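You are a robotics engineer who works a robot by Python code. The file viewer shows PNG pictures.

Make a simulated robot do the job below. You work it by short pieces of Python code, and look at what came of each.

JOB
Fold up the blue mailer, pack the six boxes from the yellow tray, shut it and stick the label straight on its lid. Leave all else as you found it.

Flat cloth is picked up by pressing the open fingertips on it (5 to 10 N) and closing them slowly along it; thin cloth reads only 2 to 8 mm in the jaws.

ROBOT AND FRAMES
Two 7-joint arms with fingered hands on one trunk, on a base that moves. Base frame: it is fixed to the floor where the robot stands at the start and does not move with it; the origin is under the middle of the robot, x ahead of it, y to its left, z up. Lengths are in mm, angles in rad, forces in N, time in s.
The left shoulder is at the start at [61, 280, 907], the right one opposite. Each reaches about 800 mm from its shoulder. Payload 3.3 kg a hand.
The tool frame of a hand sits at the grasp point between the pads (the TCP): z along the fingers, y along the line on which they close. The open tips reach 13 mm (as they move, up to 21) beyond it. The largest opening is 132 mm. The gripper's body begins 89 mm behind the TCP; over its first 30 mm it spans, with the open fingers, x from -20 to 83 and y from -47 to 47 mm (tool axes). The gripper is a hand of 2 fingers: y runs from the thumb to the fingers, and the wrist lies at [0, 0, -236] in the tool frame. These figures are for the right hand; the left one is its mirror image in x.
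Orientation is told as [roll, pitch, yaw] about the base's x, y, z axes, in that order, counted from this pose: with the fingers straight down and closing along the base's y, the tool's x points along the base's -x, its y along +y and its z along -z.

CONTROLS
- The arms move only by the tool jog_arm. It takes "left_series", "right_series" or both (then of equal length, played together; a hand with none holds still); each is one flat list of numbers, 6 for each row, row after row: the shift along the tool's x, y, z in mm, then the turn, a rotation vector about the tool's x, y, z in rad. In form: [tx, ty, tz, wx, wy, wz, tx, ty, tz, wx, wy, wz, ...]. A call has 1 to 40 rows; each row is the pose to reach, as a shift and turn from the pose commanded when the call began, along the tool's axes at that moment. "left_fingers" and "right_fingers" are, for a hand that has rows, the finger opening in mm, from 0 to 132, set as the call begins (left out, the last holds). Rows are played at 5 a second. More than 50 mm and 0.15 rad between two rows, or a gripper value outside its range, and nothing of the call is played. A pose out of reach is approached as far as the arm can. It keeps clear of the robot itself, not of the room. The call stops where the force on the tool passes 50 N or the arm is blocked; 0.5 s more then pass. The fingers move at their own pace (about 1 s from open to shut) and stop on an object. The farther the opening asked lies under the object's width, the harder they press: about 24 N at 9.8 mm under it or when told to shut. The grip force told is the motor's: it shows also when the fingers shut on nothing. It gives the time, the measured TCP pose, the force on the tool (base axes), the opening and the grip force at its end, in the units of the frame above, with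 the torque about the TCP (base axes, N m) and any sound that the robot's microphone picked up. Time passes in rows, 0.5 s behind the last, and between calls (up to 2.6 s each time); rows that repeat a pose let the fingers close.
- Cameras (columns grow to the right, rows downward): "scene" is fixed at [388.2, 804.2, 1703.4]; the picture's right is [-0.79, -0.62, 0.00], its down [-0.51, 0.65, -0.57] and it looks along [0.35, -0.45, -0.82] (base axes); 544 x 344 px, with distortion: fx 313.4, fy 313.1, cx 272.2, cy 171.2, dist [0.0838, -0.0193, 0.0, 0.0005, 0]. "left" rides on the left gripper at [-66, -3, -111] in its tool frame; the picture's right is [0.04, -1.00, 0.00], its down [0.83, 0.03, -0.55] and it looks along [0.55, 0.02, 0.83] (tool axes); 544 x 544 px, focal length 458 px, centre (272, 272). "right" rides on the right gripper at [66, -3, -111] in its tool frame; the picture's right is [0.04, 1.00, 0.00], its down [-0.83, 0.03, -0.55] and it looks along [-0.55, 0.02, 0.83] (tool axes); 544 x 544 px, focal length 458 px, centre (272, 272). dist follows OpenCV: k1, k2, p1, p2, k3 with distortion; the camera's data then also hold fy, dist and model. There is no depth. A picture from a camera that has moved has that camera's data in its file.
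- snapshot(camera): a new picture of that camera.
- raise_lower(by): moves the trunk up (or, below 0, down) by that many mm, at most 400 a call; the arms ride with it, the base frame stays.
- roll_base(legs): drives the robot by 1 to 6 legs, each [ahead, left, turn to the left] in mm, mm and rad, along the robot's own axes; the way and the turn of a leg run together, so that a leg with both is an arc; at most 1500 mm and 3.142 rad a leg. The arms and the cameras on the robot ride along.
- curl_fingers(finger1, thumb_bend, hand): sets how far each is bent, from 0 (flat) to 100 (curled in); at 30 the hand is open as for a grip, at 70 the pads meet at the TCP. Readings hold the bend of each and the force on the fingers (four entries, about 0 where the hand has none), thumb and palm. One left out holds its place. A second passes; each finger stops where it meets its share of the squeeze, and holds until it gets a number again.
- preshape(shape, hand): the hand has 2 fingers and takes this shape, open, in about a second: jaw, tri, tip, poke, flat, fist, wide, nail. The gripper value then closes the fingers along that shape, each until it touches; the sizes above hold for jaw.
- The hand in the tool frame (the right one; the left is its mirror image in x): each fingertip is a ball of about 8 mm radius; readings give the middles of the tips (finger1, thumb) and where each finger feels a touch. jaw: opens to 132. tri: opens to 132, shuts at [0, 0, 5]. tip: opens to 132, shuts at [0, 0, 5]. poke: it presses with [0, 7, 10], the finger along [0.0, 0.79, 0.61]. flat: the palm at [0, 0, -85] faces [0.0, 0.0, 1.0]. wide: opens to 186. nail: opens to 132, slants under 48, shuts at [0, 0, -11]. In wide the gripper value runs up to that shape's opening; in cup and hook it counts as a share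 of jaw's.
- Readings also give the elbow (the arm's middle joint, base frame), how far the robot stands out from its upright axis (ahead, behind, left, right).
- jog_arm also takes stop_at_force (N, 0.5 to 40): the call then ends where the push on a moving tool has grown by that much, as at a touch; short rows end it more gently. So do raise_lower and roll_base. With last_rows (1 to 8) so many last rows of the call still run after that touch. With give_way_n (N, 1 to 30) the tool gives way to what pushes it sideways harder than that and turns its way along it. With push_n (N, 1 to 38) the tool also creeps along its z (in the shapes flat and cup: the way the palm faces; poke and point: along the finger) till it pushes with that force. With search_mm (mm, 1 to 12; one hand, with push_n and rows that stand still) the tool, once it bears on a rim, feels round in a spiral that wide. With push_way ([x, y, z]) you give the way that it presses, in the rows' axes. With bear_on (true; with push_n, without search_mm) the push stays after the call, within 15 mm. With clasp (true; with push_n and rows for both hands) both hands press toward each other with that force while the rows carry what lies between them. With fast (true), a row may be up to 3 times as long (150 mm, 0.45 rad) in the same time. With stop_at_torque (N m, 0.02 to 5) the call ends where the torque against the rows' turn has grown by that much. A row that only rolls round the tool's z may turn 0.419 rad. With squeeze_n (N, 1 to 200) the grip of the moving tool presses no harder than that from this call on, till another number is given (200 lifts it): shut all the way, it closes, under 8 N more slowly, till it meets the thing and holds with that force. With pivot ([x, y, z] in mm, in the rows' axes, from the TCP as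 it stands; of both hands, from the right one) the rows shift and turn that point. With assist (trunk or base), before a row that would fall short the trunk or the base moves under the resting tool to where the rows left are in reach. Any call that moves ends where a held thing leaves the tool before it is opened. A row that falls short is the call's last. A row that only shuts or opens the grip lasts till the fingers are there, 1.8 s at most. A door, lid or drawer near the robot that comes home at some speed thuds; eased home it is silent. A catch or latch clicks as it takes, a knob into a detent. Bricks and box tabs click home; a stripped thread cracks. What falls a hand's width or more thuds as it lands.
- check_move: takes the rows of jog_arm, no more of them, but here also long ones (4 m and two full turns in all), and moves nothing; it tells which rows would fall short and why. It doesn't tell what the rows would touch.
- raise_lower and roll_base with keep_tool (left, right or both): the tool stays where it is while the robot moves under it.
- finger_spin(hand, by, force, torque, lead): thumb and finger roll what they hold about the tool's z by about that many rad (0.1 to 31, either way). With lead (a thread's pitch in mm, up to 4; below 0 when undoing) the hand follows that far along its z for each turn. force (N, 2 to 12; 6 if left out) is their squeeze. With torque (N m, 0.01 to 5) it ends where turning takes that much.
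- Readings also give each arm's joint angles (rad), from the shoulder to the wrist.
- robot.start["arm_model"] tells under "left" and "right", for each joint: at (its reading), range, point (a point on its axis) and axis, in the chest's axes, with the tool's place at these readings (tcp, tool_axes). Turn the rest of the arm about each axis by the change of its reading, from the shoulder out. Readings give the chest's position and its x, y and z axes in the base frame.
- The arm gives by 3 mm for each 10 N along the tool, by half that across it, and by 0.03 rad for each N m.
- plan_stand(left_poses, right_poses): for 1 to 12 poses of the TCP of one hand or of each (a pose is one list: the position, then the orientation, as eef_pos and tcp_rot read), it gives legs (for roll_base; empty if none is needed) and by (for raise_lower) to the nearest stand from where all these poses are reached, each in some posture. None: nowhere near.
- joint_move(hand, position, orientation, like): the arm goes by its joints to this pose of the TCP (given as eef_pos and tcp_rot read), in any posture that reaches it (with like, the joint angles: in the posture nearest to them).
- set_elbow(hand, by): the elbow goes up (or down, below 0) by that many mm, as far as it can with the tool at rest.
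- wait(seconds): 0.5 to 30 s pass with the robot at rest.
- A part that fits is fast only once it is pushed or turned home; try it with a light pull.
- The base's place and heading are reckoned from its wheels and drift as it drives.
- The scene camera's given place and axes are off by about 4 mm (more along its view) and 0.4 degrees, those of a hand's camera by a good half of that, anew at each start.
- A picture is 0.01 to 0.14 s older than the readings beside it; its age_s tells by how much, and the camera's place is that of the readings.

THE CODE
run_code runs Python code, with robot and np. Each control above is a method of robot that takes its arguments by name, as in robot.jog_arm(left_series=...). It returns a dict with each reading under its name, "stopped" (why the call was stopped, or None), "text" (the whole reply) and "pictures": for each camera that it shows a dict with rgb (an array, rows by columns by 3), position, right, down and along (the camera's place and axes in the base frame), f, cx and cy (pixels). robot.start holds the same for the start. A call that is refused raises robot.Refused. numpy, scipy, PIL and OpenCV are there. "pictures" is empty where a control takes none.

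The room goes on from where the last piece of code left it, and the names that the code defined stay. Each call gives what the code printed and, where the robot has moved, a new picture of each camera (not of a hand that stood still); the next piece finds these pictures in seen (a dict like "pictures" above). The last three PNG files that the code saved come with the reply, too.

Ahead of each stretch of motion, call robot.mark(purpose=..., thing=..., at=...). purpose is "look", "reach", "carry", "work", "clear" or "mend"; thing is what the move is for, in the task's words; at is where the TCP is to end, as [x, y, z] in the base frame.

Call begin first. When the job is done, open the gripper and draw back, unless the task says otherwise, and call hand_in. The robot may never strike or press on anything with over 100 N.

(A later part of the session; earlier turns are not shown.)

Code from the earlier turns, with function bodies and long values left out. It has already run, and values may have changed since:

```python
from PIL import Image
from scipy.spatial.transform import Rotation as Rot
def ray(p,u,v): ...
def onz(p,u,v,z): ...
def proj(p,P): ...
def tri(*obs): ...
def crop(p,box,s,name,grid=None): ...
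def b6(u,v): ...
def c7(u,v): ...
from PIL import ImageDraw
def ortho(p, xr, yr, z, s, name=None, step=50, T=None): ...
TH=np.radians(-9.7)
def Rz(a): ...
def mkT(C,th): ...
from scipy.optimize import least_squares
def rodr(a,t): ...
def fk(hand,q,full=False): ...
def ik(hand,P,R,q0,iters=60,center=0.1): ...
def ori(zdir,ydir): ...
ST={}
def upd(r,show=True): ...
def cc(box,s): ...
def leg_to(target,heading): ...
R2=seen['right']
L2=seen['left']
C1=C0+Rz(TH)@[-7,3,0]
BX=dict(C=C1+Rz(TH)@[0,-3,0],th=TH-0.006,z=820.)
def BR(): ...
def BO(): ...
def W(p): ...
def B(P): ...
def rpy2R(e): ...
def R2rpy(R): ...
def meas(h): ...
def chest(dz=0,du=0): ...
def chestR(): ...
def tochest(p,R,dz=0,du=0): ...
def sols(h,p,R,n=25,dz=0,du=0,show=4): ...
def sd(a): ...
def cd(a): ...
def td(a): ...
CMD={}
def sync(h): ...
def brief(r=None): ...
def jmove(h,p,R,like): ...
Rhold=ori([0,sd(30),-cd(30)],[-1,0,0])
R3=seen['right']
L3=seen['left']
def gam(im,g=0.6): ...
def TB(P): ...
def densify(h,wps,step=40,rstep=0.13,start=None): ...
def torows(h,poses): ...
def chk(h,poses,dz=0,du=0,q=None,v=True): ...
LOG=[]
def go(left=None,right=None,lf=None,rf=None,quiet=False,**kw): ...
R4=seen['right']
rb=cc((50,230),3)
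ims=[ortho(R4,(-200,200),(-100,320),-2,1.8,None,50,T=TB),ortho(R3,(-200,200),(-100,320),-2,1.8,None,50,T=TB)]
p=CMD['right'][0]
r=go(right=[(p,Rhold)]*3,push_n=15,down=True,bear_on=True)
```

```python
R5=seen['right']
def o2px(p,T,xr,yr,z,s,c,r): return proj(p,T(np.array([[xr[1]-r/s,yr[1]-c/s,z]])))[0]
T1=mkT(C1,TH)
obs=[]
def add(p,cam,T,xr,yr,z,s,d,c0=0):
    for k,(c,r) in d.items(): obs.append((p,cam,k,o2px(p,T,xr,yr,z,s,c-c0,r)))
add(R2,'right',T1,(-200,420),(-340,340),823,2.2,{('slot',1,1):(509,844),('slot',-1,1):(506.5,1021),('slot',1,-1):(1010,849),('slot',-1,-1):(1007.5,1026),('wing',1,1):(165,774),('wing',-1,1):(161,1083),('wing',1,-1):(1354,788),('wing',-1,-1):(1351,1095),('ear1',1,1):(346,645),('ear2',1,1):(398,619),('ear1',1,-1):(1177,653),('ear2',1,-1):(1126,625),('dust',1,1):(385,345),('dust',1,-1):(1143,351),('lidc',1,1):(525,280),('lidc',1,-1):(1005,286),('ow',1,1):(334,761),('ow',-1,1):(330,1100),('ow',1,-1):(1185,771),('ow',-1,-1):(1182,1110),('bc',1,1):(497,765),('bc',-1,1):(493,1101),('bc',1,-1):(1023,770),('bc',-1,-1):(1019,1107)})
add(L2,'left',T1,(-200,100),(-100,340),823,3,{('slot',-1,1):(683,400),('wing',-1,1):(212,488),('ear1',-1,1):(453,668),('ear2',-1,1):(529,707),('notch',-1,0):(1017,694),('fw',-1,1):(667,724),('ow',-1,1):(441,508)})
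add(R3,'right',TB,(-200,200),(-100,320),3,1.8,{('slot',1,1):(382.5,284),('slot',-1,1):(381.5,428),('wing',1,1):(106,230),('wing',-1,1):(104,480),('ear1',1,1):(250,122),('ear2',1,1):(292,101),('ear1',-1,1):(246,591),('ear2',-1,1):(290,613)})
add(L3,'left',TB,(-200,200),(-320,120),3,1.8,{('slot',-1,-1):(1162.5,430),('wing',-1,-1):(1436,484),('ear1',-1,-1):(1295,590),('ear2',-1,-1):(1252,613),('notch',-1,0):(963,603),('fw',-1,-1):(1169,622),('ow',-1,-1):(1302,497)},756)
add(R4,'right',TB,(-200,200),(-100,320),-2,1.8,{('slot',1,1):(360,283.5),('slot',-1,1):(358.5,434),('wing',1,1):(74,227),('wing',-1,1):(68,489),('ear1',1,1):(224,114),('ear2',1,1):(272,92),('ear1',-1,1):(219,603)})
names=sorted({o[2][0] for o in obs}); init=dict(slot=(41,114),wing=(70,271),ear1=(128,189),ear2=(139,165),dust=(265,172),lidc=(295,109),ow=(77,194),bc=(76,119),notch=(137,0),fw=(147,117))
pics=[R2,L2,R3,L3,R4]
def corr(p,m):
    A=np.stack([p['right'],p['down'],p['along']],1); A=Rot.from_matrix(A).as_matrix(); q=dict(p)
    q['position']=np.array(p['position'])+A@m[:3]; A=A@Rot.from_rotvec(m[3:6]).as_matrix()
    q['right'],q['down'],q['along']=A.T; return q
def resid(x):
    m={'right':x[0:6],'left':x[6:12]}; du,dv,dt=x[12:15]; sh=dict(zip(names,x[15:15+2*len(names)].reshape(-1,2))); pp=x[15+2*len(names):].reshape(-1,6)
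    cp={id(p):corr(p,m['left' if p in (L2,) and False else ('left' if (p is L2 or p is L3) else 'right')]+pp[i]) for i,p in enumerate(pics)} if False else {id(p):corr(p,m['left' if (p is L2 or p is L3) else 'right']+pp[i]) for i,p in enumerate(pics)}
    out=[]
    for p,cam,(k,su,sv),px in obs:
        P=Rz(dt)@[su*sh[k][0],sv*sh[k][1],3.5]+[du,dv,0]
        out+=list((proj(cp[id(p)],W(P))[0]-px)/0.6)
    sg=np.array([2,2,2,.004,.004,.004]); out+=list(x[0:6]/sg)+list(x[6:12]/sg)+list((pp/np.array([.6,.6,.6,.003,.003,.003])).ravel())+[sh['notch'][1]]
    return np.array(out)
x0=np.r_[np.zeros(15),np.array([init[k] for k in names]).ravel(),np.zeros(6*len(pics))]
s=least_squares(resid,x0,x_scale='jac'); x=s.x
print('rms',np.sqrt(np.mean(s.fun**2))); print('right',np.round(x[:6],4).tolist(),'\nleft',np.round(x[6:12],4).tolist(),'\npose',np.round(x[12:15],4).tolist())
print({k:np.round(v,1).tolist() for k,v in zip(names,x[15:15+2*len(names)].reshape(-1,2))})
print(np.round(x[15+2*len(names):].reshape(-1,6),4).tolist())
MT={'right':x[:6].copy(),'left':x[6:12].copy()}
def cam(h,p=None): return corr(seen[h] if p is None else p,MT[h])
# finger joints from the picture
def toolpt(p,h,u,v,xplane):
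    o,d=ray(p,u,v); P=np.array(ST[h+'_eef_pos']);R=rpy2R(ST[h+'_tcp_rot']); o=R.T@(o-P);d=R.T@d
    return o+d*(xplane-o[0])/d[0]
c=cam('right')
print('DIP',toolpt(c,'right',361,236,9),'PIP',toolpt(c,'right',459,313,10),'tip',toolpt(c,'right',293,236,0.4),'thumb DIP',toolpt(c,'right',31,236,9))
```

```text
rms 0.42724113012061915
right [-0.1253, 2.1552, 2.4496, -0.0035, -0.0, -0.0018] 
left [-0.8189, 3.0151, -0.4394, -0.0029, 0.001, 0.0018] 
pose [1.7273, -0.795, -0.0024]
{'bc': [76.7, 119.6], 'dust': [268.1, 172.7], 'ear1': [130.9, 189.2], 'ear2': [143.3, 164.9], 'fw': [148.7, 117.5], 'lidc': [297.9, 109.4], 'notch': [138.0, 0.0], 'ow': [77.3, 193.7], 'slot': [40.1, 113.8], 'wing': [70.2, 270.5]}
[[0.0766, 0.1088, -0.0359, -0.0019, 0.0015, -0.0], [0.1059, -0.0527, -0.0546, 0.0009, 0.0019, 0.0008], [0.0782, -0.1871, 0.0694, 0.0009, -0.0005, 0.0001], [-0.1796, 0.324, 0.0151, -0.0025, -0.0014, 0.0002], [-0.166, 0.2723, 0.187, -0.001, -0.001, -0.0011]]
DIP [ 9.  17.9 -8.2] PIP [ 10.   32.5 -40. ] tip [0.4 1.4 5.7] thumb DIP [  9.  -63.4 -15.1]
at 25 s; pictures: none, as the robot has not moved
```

```python
def reframe(du,dv,dt,dz=0):
    old={h:(W(CMD[h][0]),BR()@CMD[h][1]) for h in CMD}
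    BX['C']=BX['C']+BR()@[du,dv,0]; BX['th']+=dt; BX['z']+=dz
    for h in old: CMD[h]=(B(old[h][0]),BR().T@old[h][1])
reframe(1.73,-0.8,-0.0024,1.7)
def onB(p,u,v,z=1.8): return B(onz(p,u,v,BX['z']+z))
c=cam('right')
print('cam pos now', B(seen['right']['position']), 'from reading', meas('right')[0]+meas('right')[1]@[66,-3,-111])
for px in [(224,348.5),(360,353),(201,398.5),(368,403)]: print(onB(c,*px))
robot.mark(purpose='reach',thing='front wall of the blue mailer',at=W([-125,70,8]).tolist())
r=upd(robot.preshape(shape='nail',hand='left'),False); brief(r)
Rf=ori([sd(8),0,-cd(8)],[-1,0,0])
P=densify('left',[([-128,70,40],Rf,12)]); chk('left',P)
r=go(left=P+P[-1:],lf=44)
```

```text
cam pos now [  21.8 -153.    77.9] from reading [  18.2 -149.8   78.2]
[ 42.4 112.8   1.8]
[-37.9 112.2   1.8]
[ 72.4 273.5   1.8]
[-78.1 268.7   1.8]
left  p [-141.3   70.7   78.7] z [0.09, -0.17, -0.98] y [-1.0, -0.02, -0.09] F [ 0.  -0.2  0.4] w 131.9 g 0.0 ff [0.1, 0.1, 0.0, 0.1, 0.1, 0.1]
      q [1.6, 0.32, -1.98, 2.42, -1.16, -0.45, 0.44] tips [[0.1, 73.9, 5.7], [0.1, -75.2, 4.3]] nail [30.0, 30.0]
right p [ 20.1 -38.   13.1] z [0.02, 0.5, -0.87] y [-1.0, 0.01, -0.02] F [ 1.8 -0.3  9.1] w 16.8 g 20.0 ff [0.0, 0.0, 0.0, 0.1, 38.5, 0.1]
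      q [1.13, 0.15, -1.53, 1.25, -0.92, -0.14, -0.64] tips [[-0.6, -22.1, -8.5], [0.1, -30.8, 4.0]] jaw [84.0, 55.0]
t 26.4 stopped None ['right_still pressing with: 15', 'right_touch: [-, [3.9, -33.3, 10.0]]']
left rows 4 min margin (np.float64(0.15), 0) bad [] end q [1.56, 0.08, -2.11, 2.22, -1.21, -0.45, 0.52]
left  p [-141.5   70.8   79. ] z [0.09, -0.17, -0.98] y [-1.0, -0.02, -0.09] F [-0.3  0.5  0.6] w 105.4 g 0.0 ff [0.0, 0.0, 0.1, 0.0, 0.1, 0.0]
      q [1.6, 0.33, -1.98, 2.42, -1.16, -0.44, 0.43] tips [[0.6, 55.4, 6.1], [-0.6, -57.7, 5.3]] nail [41.0, 37.0]
right p [ 20.1 -37.8  12.8] z [0.02, 0.5, -0.87] y [-1.0, 0.0, -0.02] F [ 2.2 -1.5 11.8] w 16.7 g 19.7 ff [0.1, 0.0, 0.0, 0.1, 40.5, 0.0]
      q [1.13, 0.15, -1.53, 1.25, -0.92, -0.14, -0.64] tips [[-0.2, -21.0, -7.6], [0.1, -30.8, 4.0]] jaw [84.0, 55.0]
t 27.0 stopped stopped in row 1 (right hand): the held thing left the tool; the commanded pose is now the measured one ['right_still pressing with: 15', 'right_touch: [-, [3.9, -33.1, 9.0]]', "left joints allow a turn about the tool's z of: [3.316, -2.443]", 'stopped in row 1 (right hand): the held thing left the tool; the commanded pose is now the measured one']
at 27 s; pictures: scene, right, left
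```

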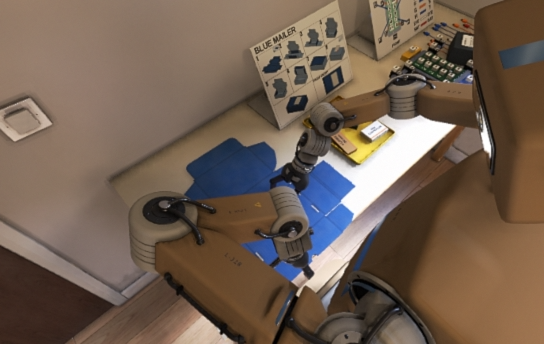

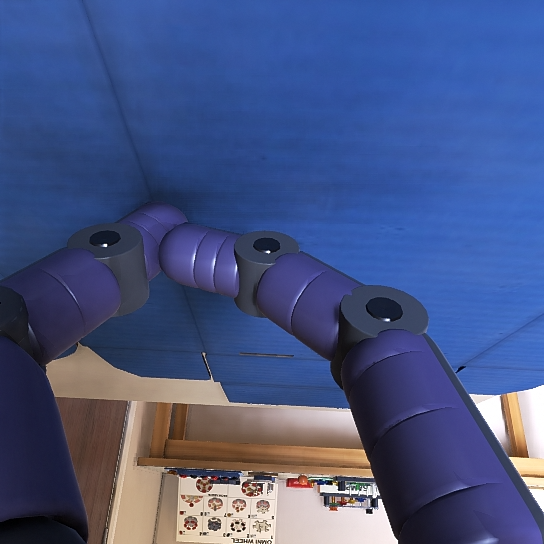

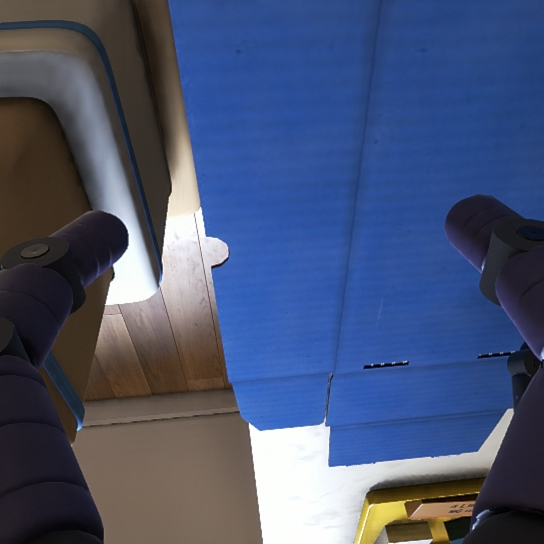

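```python
SH=dict(zip(names,x[15:15+2*len(names)].reshape(-1,2)))
def outline():
    segs=[]
    for s in(1,-1):
        segs+=[[(76.7,s*119.6),(-76.7,s*119.6)],[(77.3,s*119.6),(77.3,s*193.7),(-77.3,s*193.7),(-77.3,s*119.6)],[(74,s*193.7),(70.2,s*270.5),(-70.2,s*270.5),(-74,s*193.7)],[(s*76.7,-119.6),(s*76.7,119.6)],[(s*148.7,-117.5),(s*148.7,117.5)]]
        for t in(1,-1): segs+=[[(t*79,s*117),(t*79,s*189.2),(t*130.9,s*189.2),(t*143.3,s*164.9),(t*146,s*117),(t*79,s*117)],[(t*24.5,s*113.8),(t*55.7,s*113.8)]]
        segs+=[[(149,s*109.4),(297.9,s*109.4),(297.9,0)],[(291,s*109.4),(268,s*172.7),(215,s*172.7)]]
    return [np.c_[np.array(sg,float),np.full(len(sg),1.8)] for sg in segs]
def draw(p,segs,name=None,s=2,g=0.7,box=None,col=(255,255,0)):
    box=box or (0,0,p['rgb'].shape[1],p['rgb'].shape[0])
    im=gam(Image.fromarray(p['rgb']).crop(box).resize(((box[2]-box[0])*s,(box[3]-box[1])*s),Image.BICUBIC),g); d=ImageDraw.Draw(im)
    for sg in segs:
        sg=np.array(sg,float); pts=np.vstack([np.linspace(a,b,12) for a,b in zip(sg[:-1],sg[1:])]); Pw=W(pts)
        ok=(Pw-p['position'])@p['along']>20; uv=(proj(p,Pw)+.5-box[:2])*s-.5
        for i in range(len(uv)-1):
            if ok[i] and ok[i+1] and np.abs(uv[i:i+2]).max()<5000: d.line([tuple(uv[i]),tuple(uv[i+1])],fill=col)
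    if name: im.save(name)
    return im
def side(*ims,name='a.png'):
    H=max(i.height for i in ims); o=Image.new('RGB',(sum(i.width for i in ims),H)); x=0
    for i in ims: o.paste(i,(x,0)); x+=i.width
    o.save(name)
def fitpose(pairs):
    # pairs: (camera, pixel, model point); gives du,dv,dt
    def f(x): return np.concatenate([proj(c,W(Rz(x[2])@np.array(m,float)+[x[0],x[1],0]))[0]-px for c,px,m in pairs])
    s=least_squares(f,[0,0,0.],x_scale=[1,1,.01]); print('fit',np.round(s.x,4).tolist(),'res',np.round(s.fun,1).tolist()); return s.x
cl,cr=cam('left'),cam('right')
xx=fitpose([(cl,(386.5,365.5),(-40.1,-113.8,1.8)),(cl,(329.5,466),(-70.2,-270.5,1.8)),(cl,(229.5,252),(-138,0,1.8)),(cl,(259,430),(-130.9,-189.2,1.8)),(cr,(267,355.5),(40.1,113.8,1.8)),(cr,(228,402),(70.2,270.5,1.8))])
reframe(*xx)
side(draw(cl,outline()),draw(cr,outline()))
print(meas('right')[0],meas('left')[0])
```

```text
fit [-19.9947, -0.2529, -0.0026] res [-0.3, -0.8, -1.1, 0.7, 1.3, -1.0, 0.4, 0.4, 0.1, -2.1, 1.6, -1.5]
[ 40.2 -37.5  12.8] [-121.7   70.7   79. ]
at 27 s; pictures: none, as the robot has not moved
```

View /workdir/runs/start0/a.png

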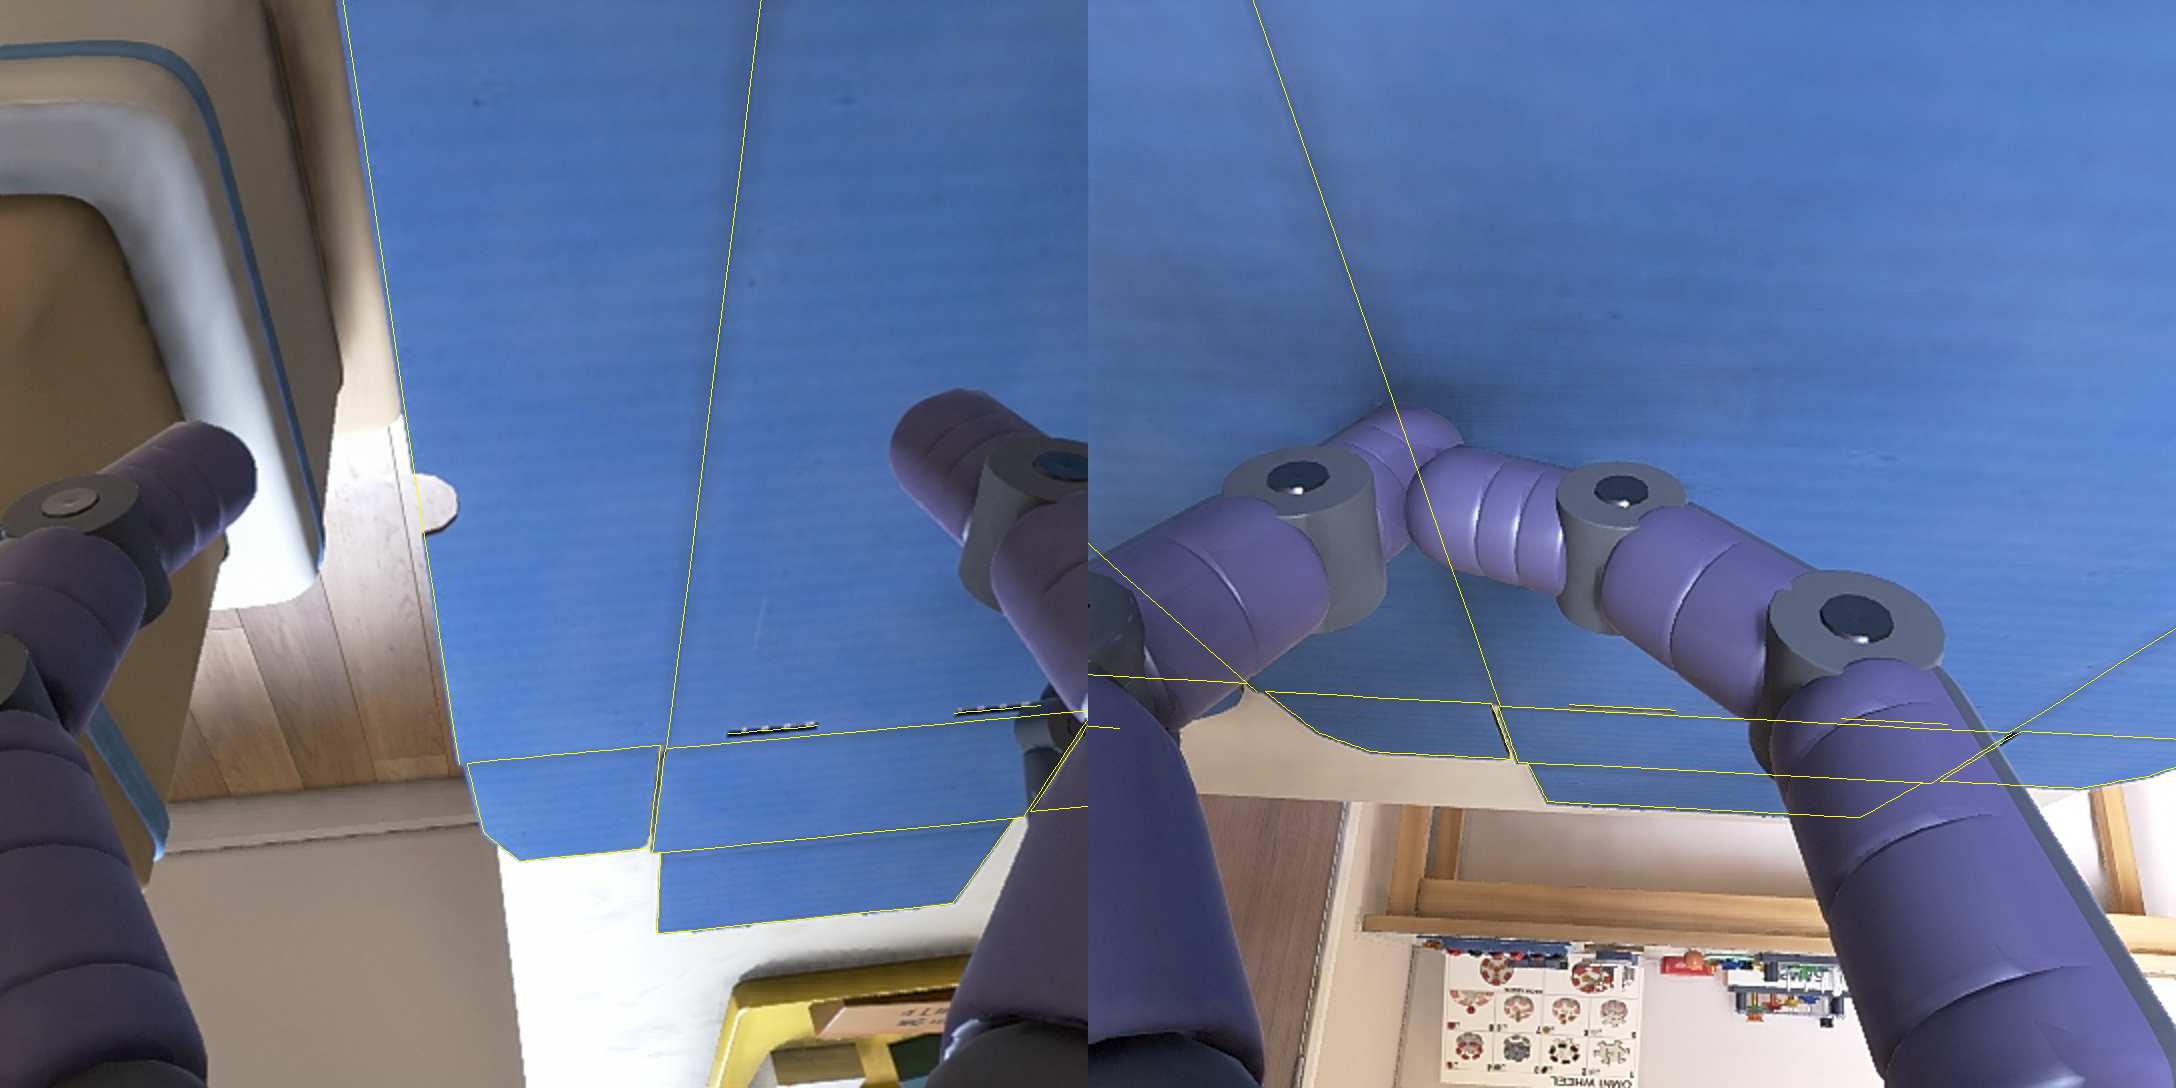

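```python
sync('right'); sync('left')
robot.mark(purpose='mend',thing='hold on the base of the blue mailer',at=W([8,-40,14]).tolist())
p=CMD['right'][0]
P=densify('right',[(p+[0,0,22],Rhold,11),([8,-40,32],Rhold,9),([8,-40,22],Rhold,5)])
r=go(right=P,rf=28,squeeze_n=200)
```

```text
left  p [-121.7   70.4   78.7] z [0.09, -0.17, -0.98] y [-1.0, -0.02, -0.08] F [-0.1 -0.   0. ] w 41.7 g 0.0 ff [0.1, 0.0, 0.0, 0.0, 0.1, 0.0]
      q [1.6, 0.33, -1.98, 2.42, -1.16, -0.44, 0.44] tips [[-0.2, 29.6, -11.0], [0.0, -31.0, -11.4]] nail [61.0, 42.0]
right p [  6.  -39.2  16.2] z [-0.02, 0.5, -0.87] y [-1.0, -0.0, 0.02] F [-0.6  0.5 -0.2] w 27.6 g 0.0 ff [0.0, 0.1, 0.0, 0.1, 0.6, 0.0]
      q [1.1, 0.2, -1.52, 1.41, -0.96, -0.2, -0.55] tips [[0.1, 22.1, 4.9], [0.6, -21.2, 4.0]] jaw [62.0, 61.0]
t 29.5 stopped None ['right_touch: [-, [5.5, -25.5, 13.8]]', "right joints allow a turn about the tool's z of: [4.014, -2.967]"]
at 30 s; pictures: scene, right, left
```

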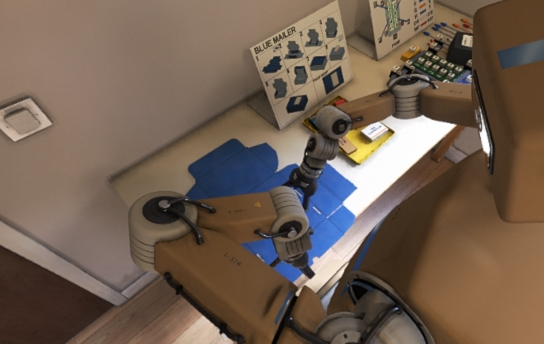

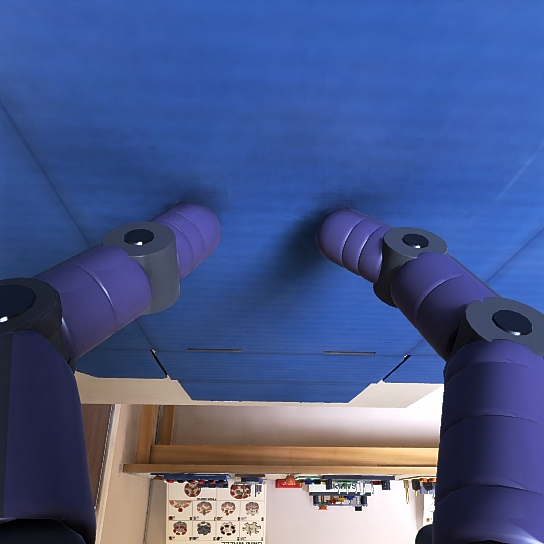

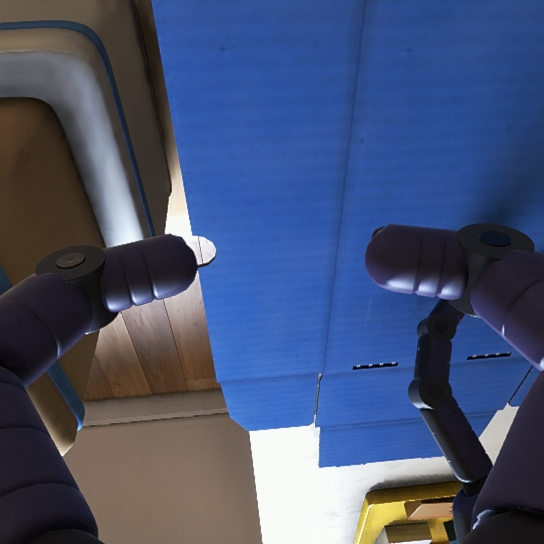

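```python
sync('right')
robot.mark(purpose='work',thing='base of the blue mailer (hold it down)',at=W([6,-39,15]).tolist())
r=go(right=[CMD['right']]*3,push_n=14,down=True,bear_on=True)
def snap(h):
    r=robot.snapshot(camera=h); p=r['pictures'][h]; seen[h]=p
    return corr(p,MT[h]) if h in MT else p
cl,cr=snap('left'),snap('right')
xx=fitpose([(cl,(375,366.5),(-40.1,-113.8,1.8)),(cl,(488.5,356),(40.1,-113.8,1.8)),(cl,(319.5,467),(-70.2,-270.5,1.8)),(cl,(216,252),(-138,0,1.8)),(cl,(249,430),(-130.9,-189.2,1.8))])
reframe(*xx)
side(draw(cl,outline(),s=1),draw(cr,outline(),s=1))
print(meas('right')[0],meas('left')[0], onB(cl,255,470,0), onB(cl,259,520,0))
```

```text
left  p [-122.2   70.    78.6] z [0.09, -0.17, -0.98] y [-1.0, -0.02, -0.08] F [-0.4 -0.4  0.4] w 41.7 g 0.0 ff [0.0, 0.0, 0.0, 0.0, 0.0, 0.0]
      q [1.6, 0.33, -1.98, 2.41, -1.15, -0.44, 0.43] tips [[-0.2, 29.6, -11.0], [0.0, -31.0, -11.4]] nail [61.0, 42.0]
right p [  7.  -40.7  16. ] z [-0.01, 0.5, -0.87] y [-1.0, -0.0, 0.01] F [-1.1 -1.5 15.9] w 28.8 g 0.0 ff [4.6, 0.1, 0.0, 0.1, 10.8, 0.0]
      q [1.09, 0.2, -1.52, 1.41, -0.95, -0.2, -0.56] tips [[0.1, 22.1, 4.9], [0.0, -21.2, 3.7]] jaw [62.0, 61.0]
t 30.4 stopped None ['left_mean force: [0.24, 0.21, 0.02]', 'right_mean force: [0.33, -1.09, 12.13]', 'right_still pressing with: 14', 'right_touch: [[5.1, 21.1, 14.1], [4.5, -23.7, 13.8]]', "right joints allow a turn about the tool's z of: [4.014, -2.967]"]
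fit [-7.6929, -0.053, -0.003] res [0.2, -0.7, -0.5, -0.2, 0.0, 0.7, 0.1, -0.4, 0.3, 1.3]
[ 14.8 -40.6  16. ] [-114.7   69.7   78.6] [-129.5 -265.7    0. ] [-130.6 -395.2    0. ]
at 30 s; pictures: scene, a.png
```

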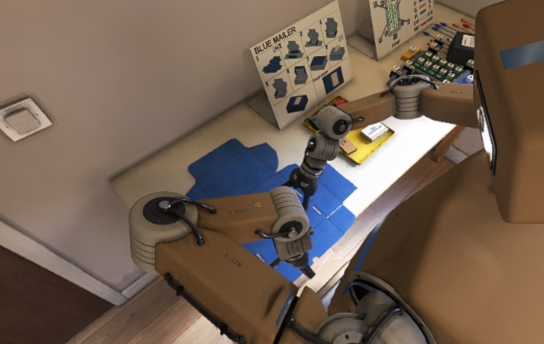

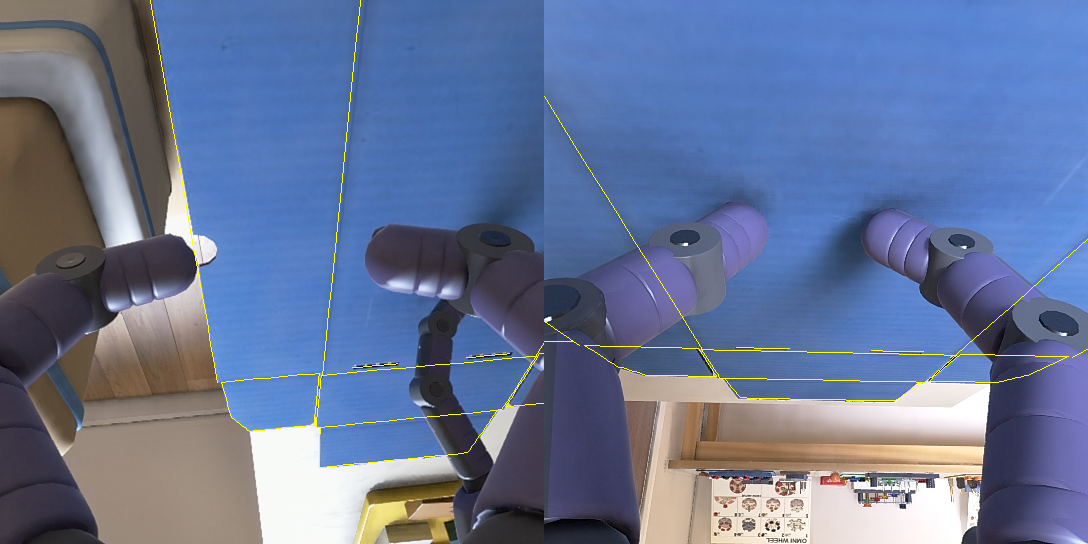

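```python
def lean(fwd,lat,ydir):
    # fingers point ahead by fwd deg and to the left by lat deg
    return ori([td(fwd),td(lat),-1],ydir)
def tipP(ball,R,tip): return (np.array(ball,float)-R@np.array(tip,float),R)
def cm(h,P):
    r=robot.check_move(**{h+'_series':torows(h,P)}); print('check:',r['text'])
sync('left')
Rf=lean(18,-18,[-1,0,0])
tip=[0,53,6]
P=densify('left',[tipP([-170,75,25],Rf,tip)+(14,),tipP([-166,75,-11],Rf,tip)+(14,)])
def arcF(ths,r,R,tip,v=75,off=9.8):
    return [tipP([-76.7-rr*cd(t)-off*sd(t),v,1.8+rr*sd(t)-off*cd(t)],R,tip) for t,rr in zip(ths,np.broadcast_to(r,len(ths)))]
P2=arcF(np.arange(0,125,10),64,Rf,tip)
chk('left',P+P2); cm('left',P+P2)
print(P[-1][0], P[-1][0]+Rf@[0,-55,5])
```

```text
left rows 19 min margin (np.float64(0.03), 2) bad [] end q [1.39, 0.67, -1.74, 2.2, -1.05, -0.56, -0.17]
check: every row is in reach
left fingertips at the last pose, as now bent (base frame): [[597.0, 548.0, 906.0], [655.0, 543.0, 923.0]]
[-117.1   81.6    9.3] [-63.1  85.1  20.2]
at 30 s; pictures: scene
```

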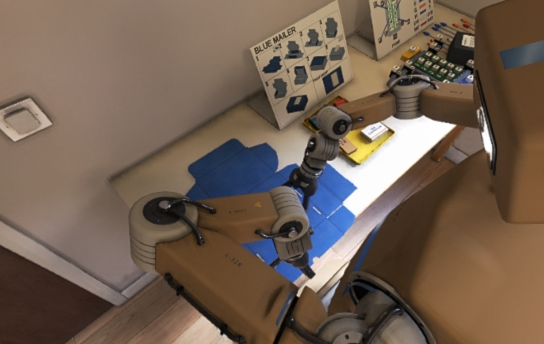

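```python
robot.mark(purpose='reach',thing='front wall of the blue mailer',at=W(P[-1][0]).tolist())
r=go(left=P,lf=100)
def tips(h):
    p,R=meas(h); return [p+R@np.array(t) for t in ST[h+'_fingertips']]
print(tips('left'))
```

```text
left  p [-118.4   83.     9.1] z [0.3, -0.3, -0.91] y [-0.96, -0.09, -0.28] F [-0.8 -0.2  0.5] w 100.0 g 0.0 ff [0.0, 0.0, 0.0, 0.0, 0.0, 0.0]
      q [1.09, 0.68, -1.98, 2.35, -0.74, -1.03, -0.34] tips [[0.2, 57.8, 6.2], [0.2, -58.5, 4.6]] nail [40.0, 40.0]
right p [ 14.5 -40.7  16.4] z [-0.01, 0.5, -0.87] y [-1.0, -0.01, 0.01] F [-0.3 -2.9 15. ] w 27.7 g 0.0 ff [0.7, 0.1, 0.1, 0.0, 13.3, 0.1]
      q [1.1, 0.2, -1.52, 1.41, -0.95, -0.21, -0.56] tips [[0.1, 22.1, 4.9], [0.0, -22.2, 4.4]] jaw [62.0, 62.0]
t 32.1 stopped None ['right_still pressing with: 14', 'right_touch: [[5.7, 20.8, 13.7], [5.0, -24.4, 14.3]]', "left joints allow a turn about the tool's z of: [2.618, -3.316]"]
[array([-171.8,   75.6,  -12.7]), array([-61.1,  86.9,  21.4])]
at 32 s; pictures: scene, left
```

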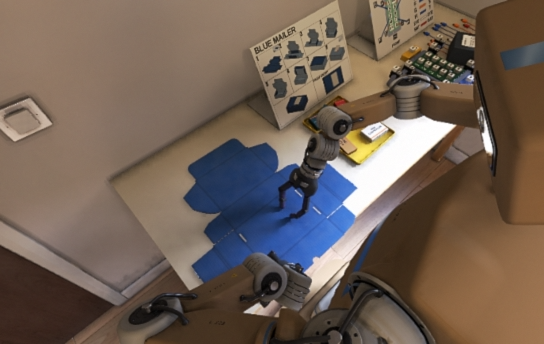

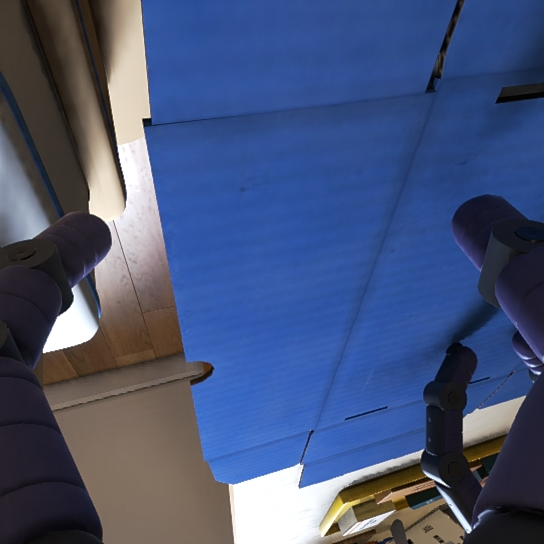

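```python
tip=[0.2,57.8,6.2]
P=densify('left',[tipP([-144,75,-11],Rf,tip)+(12,)])+arcF(np.arange(10,101,10),64,Rf,tip)
robot.mark(purpose='work',thing='front wall of the blue mailer',at=W(P[-1][0]).tolist())
r=go(left=P+P[-1:]*2)
print(tips('left'))
cr=snap('right'); draw(cr,outline(),'a.png')
```

```text
left  p [-23.   83.7  87.8] z [0.29, -0.29, -0.91] y [-0.96, -0.09, -0.28] F [-4.6  0.8 -1.2] w 101.2 g 0.0 ff [3.4, 0.0, 0.1, 0.0, 0.1, 0.0]
      q [1.47, 0.65, -1.85, 2.3, -1.02, -0.6, -0.06] tips [[-0.1, 57.2, 6.3], [0.2, -58.5, 4.6]] nail [40.0, 39.0]
right p [ 16.5 -37.9  15.6] z [-0.01, 0.5, -0.86] y [-1.0, -0.01, 0.0] F [ 2.1  1.2 12.2] w 28.7 g 0.0 ff [0.2, 0.1, 0.0, 0.0, 12.3, 0.0]
      q [1.09, 0.2, -1.52, 1.4, -0.94, -0.21, -0.57] tips [[0.0, 21.4, 4.5], [0.0, -22.2, 4.4]] jaw [62.0, 61.0]
t 35.6 stopped None ['left_mean force: [-3.07, 1.69, -2.0]', 'left_touch: [[0.3, 50.7, 7.2], -]', 'right_mean force: [2.45, -0.24, 12.95]', 'right_still pressing with: 14', 'right_touch: [-, [5.3, -25.0, 14.1]]', "left joints allow a turn about the tool's z of: [2.967, -2.967]"]
[array([-75.9,  76.9,  66.1]), array([ 34.3,  87.3, 100. ])]
at 36 s; pictures: scene, left, a.png
```

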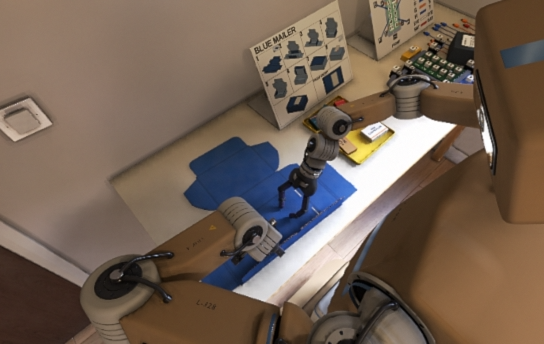

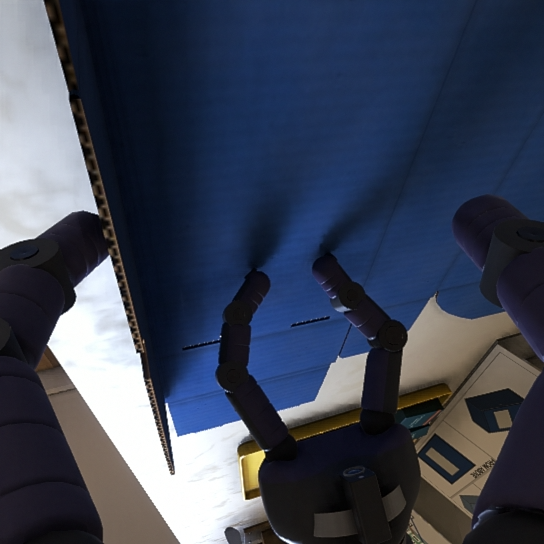

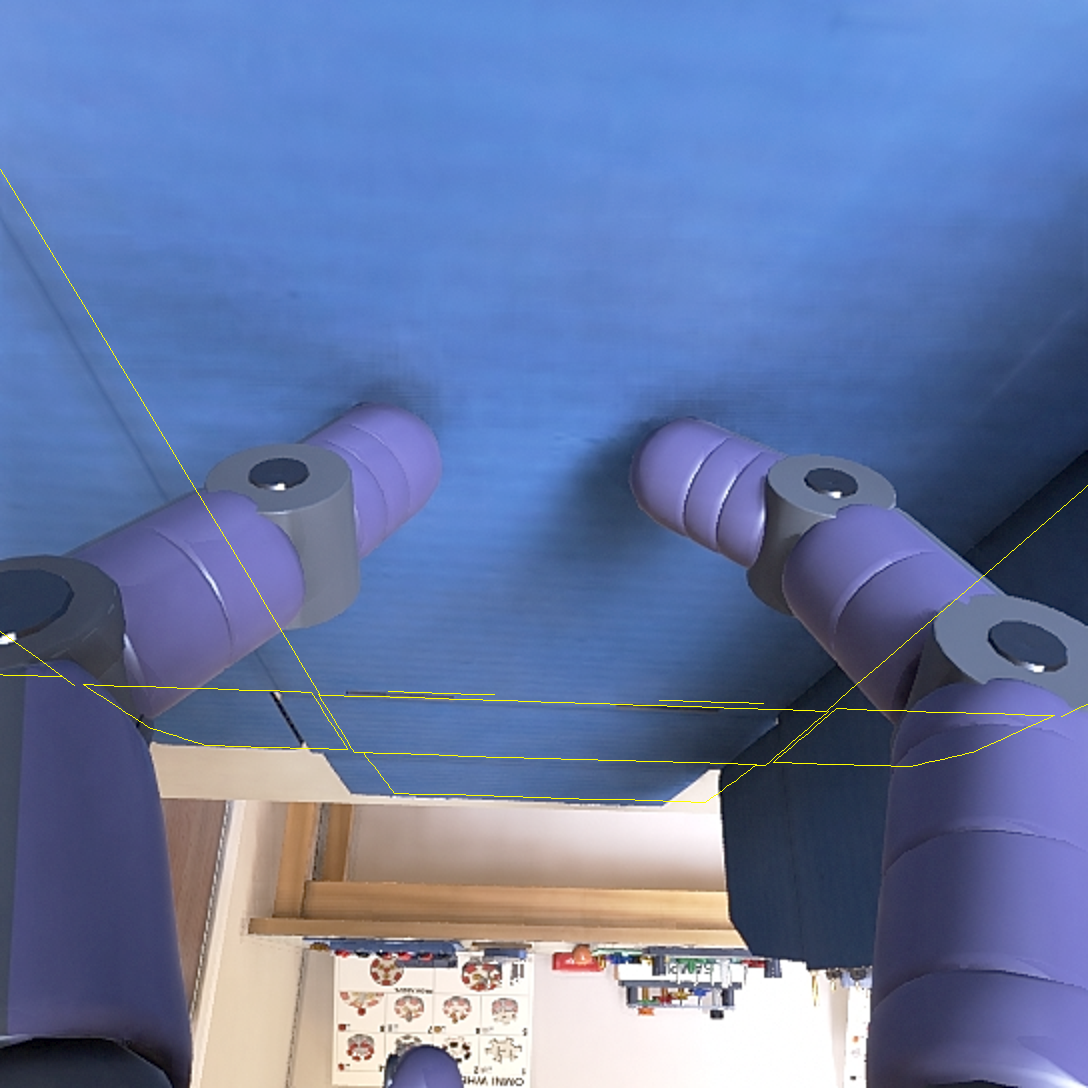

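```python
ANG=dict(F=90,K=0,eFL=0,eFR=0,eKL=0,eKR=0,sL=0,sR=0,bL=0,bR=0,iL=0,iR=0,lid=0,dL=0,dR=0,tuck=0)
ZM=0.9
def hinge(pt,ax,deg):
    R=rodr(np.array(ax,float),np.radians(deg)); pt=np.array([pt[0],pt[1],ZM]); T=np.eye(4);T[:3,:3]=R;T[:3,3]=pt-R@pt; return T
def frames(A):
    T={'base':np.eye(4)}
    T['F']=hinge((-76.7,0),(0,1,0),A['F']); T['K']=hinge((76.7,0),(0,-1,0),A['K'])
    T['lid']=T['K']@hinge((148.9,0),(0,-1,0),A['lid']); T['tuck']=T['lid']@hinge((297.9,0),(0,-1,0),A['tuck'])
    for s,n in((1,'L'),(-1,'R')):
        for w in'FK': T['e'+w+n]=T[w]@hinge((0,s*117),(s,0,0),A['e'+w+n])
        T['s'+n]=hinge((0,s*119.6),(s,0,0),A['s'+n]); T['b'+n]=T['s'+n]@hinge((0,s*193.7),(s,0,0),A['b'+n]); T['i'+n]=T['b'+n]@hinge((0,s*199.2),(s,0,0),A['i'+n])
        T['d'+n]=T['lid']@hinge((0,s*109.4),(s,0,0),A['d'+n])
    return T
POLY={'base':[(76.7,119.6),(76.7,-119.6),(-76.7,-119.6),(-76.7,119.6)],'F':[(-76.7,117.3),(-148.7,117.3),(-148.7,10),(-138,0),(-148.7,-10),(-148.7,-117.3),(-76.7,-117.3)],'K':[(76.7,117.3),(148.9,117.3),(148.9,-117.3),(76.7,-117.3)],'lid':[(148.9,109.4),(297.9,109.4),(297.9,-109.4),(148.9,-109.4)],'tuck':[(297.9,104),(346,104),(360,98),(365.5,85),(365.5,-85),(360,-98),(346,-104),(297.9,-104)]}
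for s_,n_ in((1,'L'),(-1,'R')):
    for t_,w_ in((-1,'F'),(1,'K')): POLY['e'+w_+n_]=[(t_*a,s_*b) for a,b in[(79,117),(79,186),(82,189.2),(130.9,189.2),(143.3,164.9),(146.5,117)]]
    POLY['s'+n_]=[(77.3,s_*119.6),(77.3,s_*193.7),(-77.3,s_*193.7),(-77.3,s_*119.6)]
    POLY['i'+n_]=[(73.5,s_*199.2),(70.2,s_*270.5),(-70.2,s_*270.5),(-73.5,s_*199.2)]
    POLY['d'+n_]=[(a,s_*b) for a,b in[(151,109.4),(153,120),(166,138),(188,157),(215,172.7),(268.1,172.7),(291,109.4)]]
def mp(A,k,u,v,z=ZM,T=None): return ((T or frames(A))[k]@[u,v,z,1])[:3]
def model(A=None):
    A=A or ANG; T=frames(A); segs=[np.array([mp(A,k,u,v,T=T) for u,v in pl+pl[:1]]) for k,pl in POLY.items()]
    for s in(1,-1):
        for t in(1,-1): segs.append(np.array([[t*24.5,s*113.8,1.8],[t*55.7,s*113.8,1.8]]))
    return segs
def fit(pairs,free=(),pose=True,apply=True):
    def f(x):
        A=dict(ANG); A.update(zip(free,x[3:])); T=frames(A); d=x[:3] if pose else np.zeros(3)
        return np.concatenate([proj(c,W(Rz(d[2])@mp(A,*m,T=T)+[d[0],d[1],0]))[0]-px for c,px,m in pairs]+[x[:3]*[1e-3,1e-3,.1]]+[(x[3:]-[ANG[k] for k in free])*1e-3])
    s=least_squares(f,[0,0,0.]+[float(ANG[k]) for k in free],x_scale=[1,1,.01]+[1]*len(free))
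    print('shift',np.round(s.x[:2],1),'turn deg %.2f'%np.degrees(s.x[2]),dict(zip(free,np.round(s.x[3:],1).tolist())),'res',np.round(s.fun[:2*len(pairs)],1).tolist())
    if apply:
        ANG.update(zip(free,s.x[3:].tolist()))
        if pose: reframe(*s.x[:3])
cl=cam('left')
fit([(cl,(201.5,344.5),('base',-40.1,-113.8,1.8)),(cl,(310.5,321),('base',40.1,-113.8,1.8)),(cl,(178,435),('iR',-70.2,-270.5,1.8)),(cl,(436,294),('K',148.9,-111,1.8)),(cr,(197.5,345),('base',40.1,113.8,1.8)),(cr,(175,396),('iL',70.2,270.5,1.8)),(cr,(331,402.5),('iL',-70.2,270.5,1.8)),(cr,(364,459),('eFL',-130.9,189.2,1.8)),(cr,(374,477.5),('eFL',-143.3,164.9,1.8)),(cl,(73,97),('F',-148.7,117.3)),(cl,(173,473),('eFR',-143.3,-164.9))],free=('F','eFL','eFR'))
side(draw(cl,model(),s=1),draw(cr,model(),s=1)); print(tips('left'),tips('right'))
```

```text
shift [8.2 4.4] turn deg -2.45 {'F': 88.8, 'eFL': 0.6, 'eFR': 1.4} res [3.2, -0.6, -0.8, 0.5, -1.0, 0.8, -1.1, -1.0, 1.4, 2.0, 0.2, 0.0, -1.4, -0.8, -0.8, -1.1, 1.1, -1.7, 0.1, 0.0, 0.2, 0.9]
[array([-87.1,  68.8,  66.1]), array([ 22.5,  83.9, 100. ])] [array([-11.4, -40.8,  11.8]), array([ 32.1, -38.7,  11.7])]
at 36 s; pictures: a.png
```

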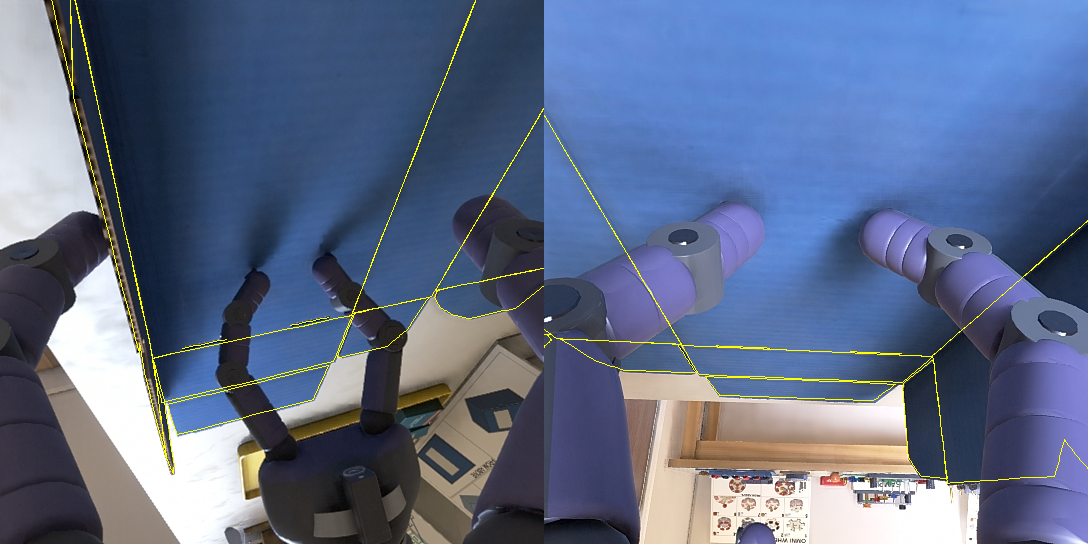

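```python
sync('right'); 
robot.mark(purpose='work',thing='front wall of the blue mailer',at=W([-30,80,85]).tolist())
r=go(right=[CMD['right']]*2,push_n=28,down=True,bear_on=True)
Rf=CMD['left'][1]
P=arcF([96,102,108,113,113],64,Rf,tip,v=68)
r=go(left=P)
cl,cr=cam('left',r['pictures']['left']) if 'left' in r['pictures'] else snap('left'),snap('right')
hold=(draw(cl,model(),s=1),draw(cr,model(),s=1)); KEEP=(cl,cr); print(tips('left'))
side(*hold,name='b.png')
P=arcF([104,94,84,74,66],64,Rf,tip,v=68)
r=go(left=P)
cl,cr=snap('left'),snap('right')
side(draw(cl,model(),s=1),draw(cr,model(),s=1)); print(tips('left'),tips('right'))
```

```text
left  p [-34.6  77.4  88.1] z [0.31, -0.28, -0.91] y [-0.95, -0.13, -0.28] F [-3.5  0.8 -1.3] w 99.2 g 0.0 ff [2.9, 0.0, 0.1, 0.1, 0.0, 0.1]
      q [1.47, 0.65, -1.85, 2.29, -1.02, -0.59, -0.06] tips [[-0.1, 56.7, 5.5], [0.2, -58.5, 4.6]] nail [40.0, 40.0]
right p [ 10.4 -41.7  15.1] z [-0.03, 0.51, -0.86] y [-1.0, -0.05, 0.0] F [ 1.3 -2.1 26.8] w 30.8 g 0.1 ff [8.6, 0.1, 0.0, 0.0, 18.8, 0.0]
      q [1.09, 0.2, -1.52, 1.4, -0.93, -0.2, -0.58] tips [[0.0, 21.5, 4.7], [0.0, -22.2, 4.4]] jaw [62.0, 61.0]
t 36.5 stopped None ['left_mean force: [-2.84, 1.88, -1.34]', 'left_touch: [[0.0, 51.2, 7.0], -]', 'right_mean force: [0.65, -0.91, 23.92]', 'right_still pressing with: 28', 'right_touch: [[5.0, 20.7, 13.3], [5.3, -24.8, 12.7]]', "right joints allow a turn about the tool's z of: [4.189, -2.967]"]
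left  p [-9.1 77.3 86. ] z [0.3, -0.28, -0.91] y [-0.95, -0.13, -0.28] F [-3.5  0.3 -0.2] w 100.9 g 0.0 ff [3.3, 0.0, 0.0, 0.0, 0.0, 0.0]
      q [1.46, 0.65, -1.83, 2.19, -0.99, -0.52, -0.16] tips [[0.4, 59.1, 5.2], [0.2, -58.5, 4.6]] nail [39.0, 39.0]
right p [ 10.6 -43.7  16.1] z [-0.02, 0.51, -0.86] y [-1.0, -0.05, 0.0] F [ 0.2 -3.2 29.2] w 26.8 g 0.0 ff [8.6, 0.1, 0.1, 0.1, 20.5, 0.1]
      q [1.09, 0.2, -1.52, 1.4, -0.93, -0.2, -0.58] tips [[0.0, 21.5, 4.7], [0.1, -22.1, 5.2]] jaw [62.0, 62.0]
t 38.0 stopped None ['left_touch: [[1.2, 55.1, 8.0], -]', 'right_still pressing with: 28', 'right_touch: [[5.4, 20.1, 14.2], [5.7, -23.0, 13.5]]', "left joints allow a turn about the tool's z of: [2.793, -3.142]"]
[array([-63.8,  67.9,  64.9]), array([48. , 83.3, 98.2])]
left  p [-58.6  78.6  77.9] z [0.31, -0.28, -0.91] y [-0.95, -0.13, -0.28] F [-0.7 -0.3 -0.5] w 99.8 g 0.0 ff [0.7, 0.1, 0.1, 0.0, 0.0, 0.0]
      q [1.42, 0.65, -1.87, 2.36, -1.04, -0.68, -0.02] tips [[0.8, 57.6, 5.6], [0.2, -58.5, 4.6]] nail [39.0, 40.0]
right p [ 10.3 -43.8  16.3] z [-0.02, 0.51, -0.86] y [-1.0, -0.05, 0.0] F [-0.8 -3.1 29. ] w 25.8 g 0.1 ff [7.8, 0.0, 0.0, 0.0, 21.4, 0.1]
      q [1.09, 0.2, -1.52, 1.4, -0.93, -0.21, -0.58] tips [[0.0, 21.5, 4.7], [0.1, -22.1, 5.2]] jaw [62.0, 62.0]
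t 40.5 stopped None ['left_touch: [[0.8, 52.1, 5.4], -]', 'right_still pressing with: 28', 'right_touch: [[5.3, 20.8, 14.8], [5.4, -25.5, 13.6]]', "left joints allow a turn about the tool's z of: [2.967, -2.967]"]
[array([-111.6,   68.7,   56.9]), array([-1.5, 84.8, 90.2])] [array([-11.3, -42.4,  12.3]), array([ 32.2, -40.1,  11.8])]
at 41 s; pictures: scene, left, b.png, a.png
```

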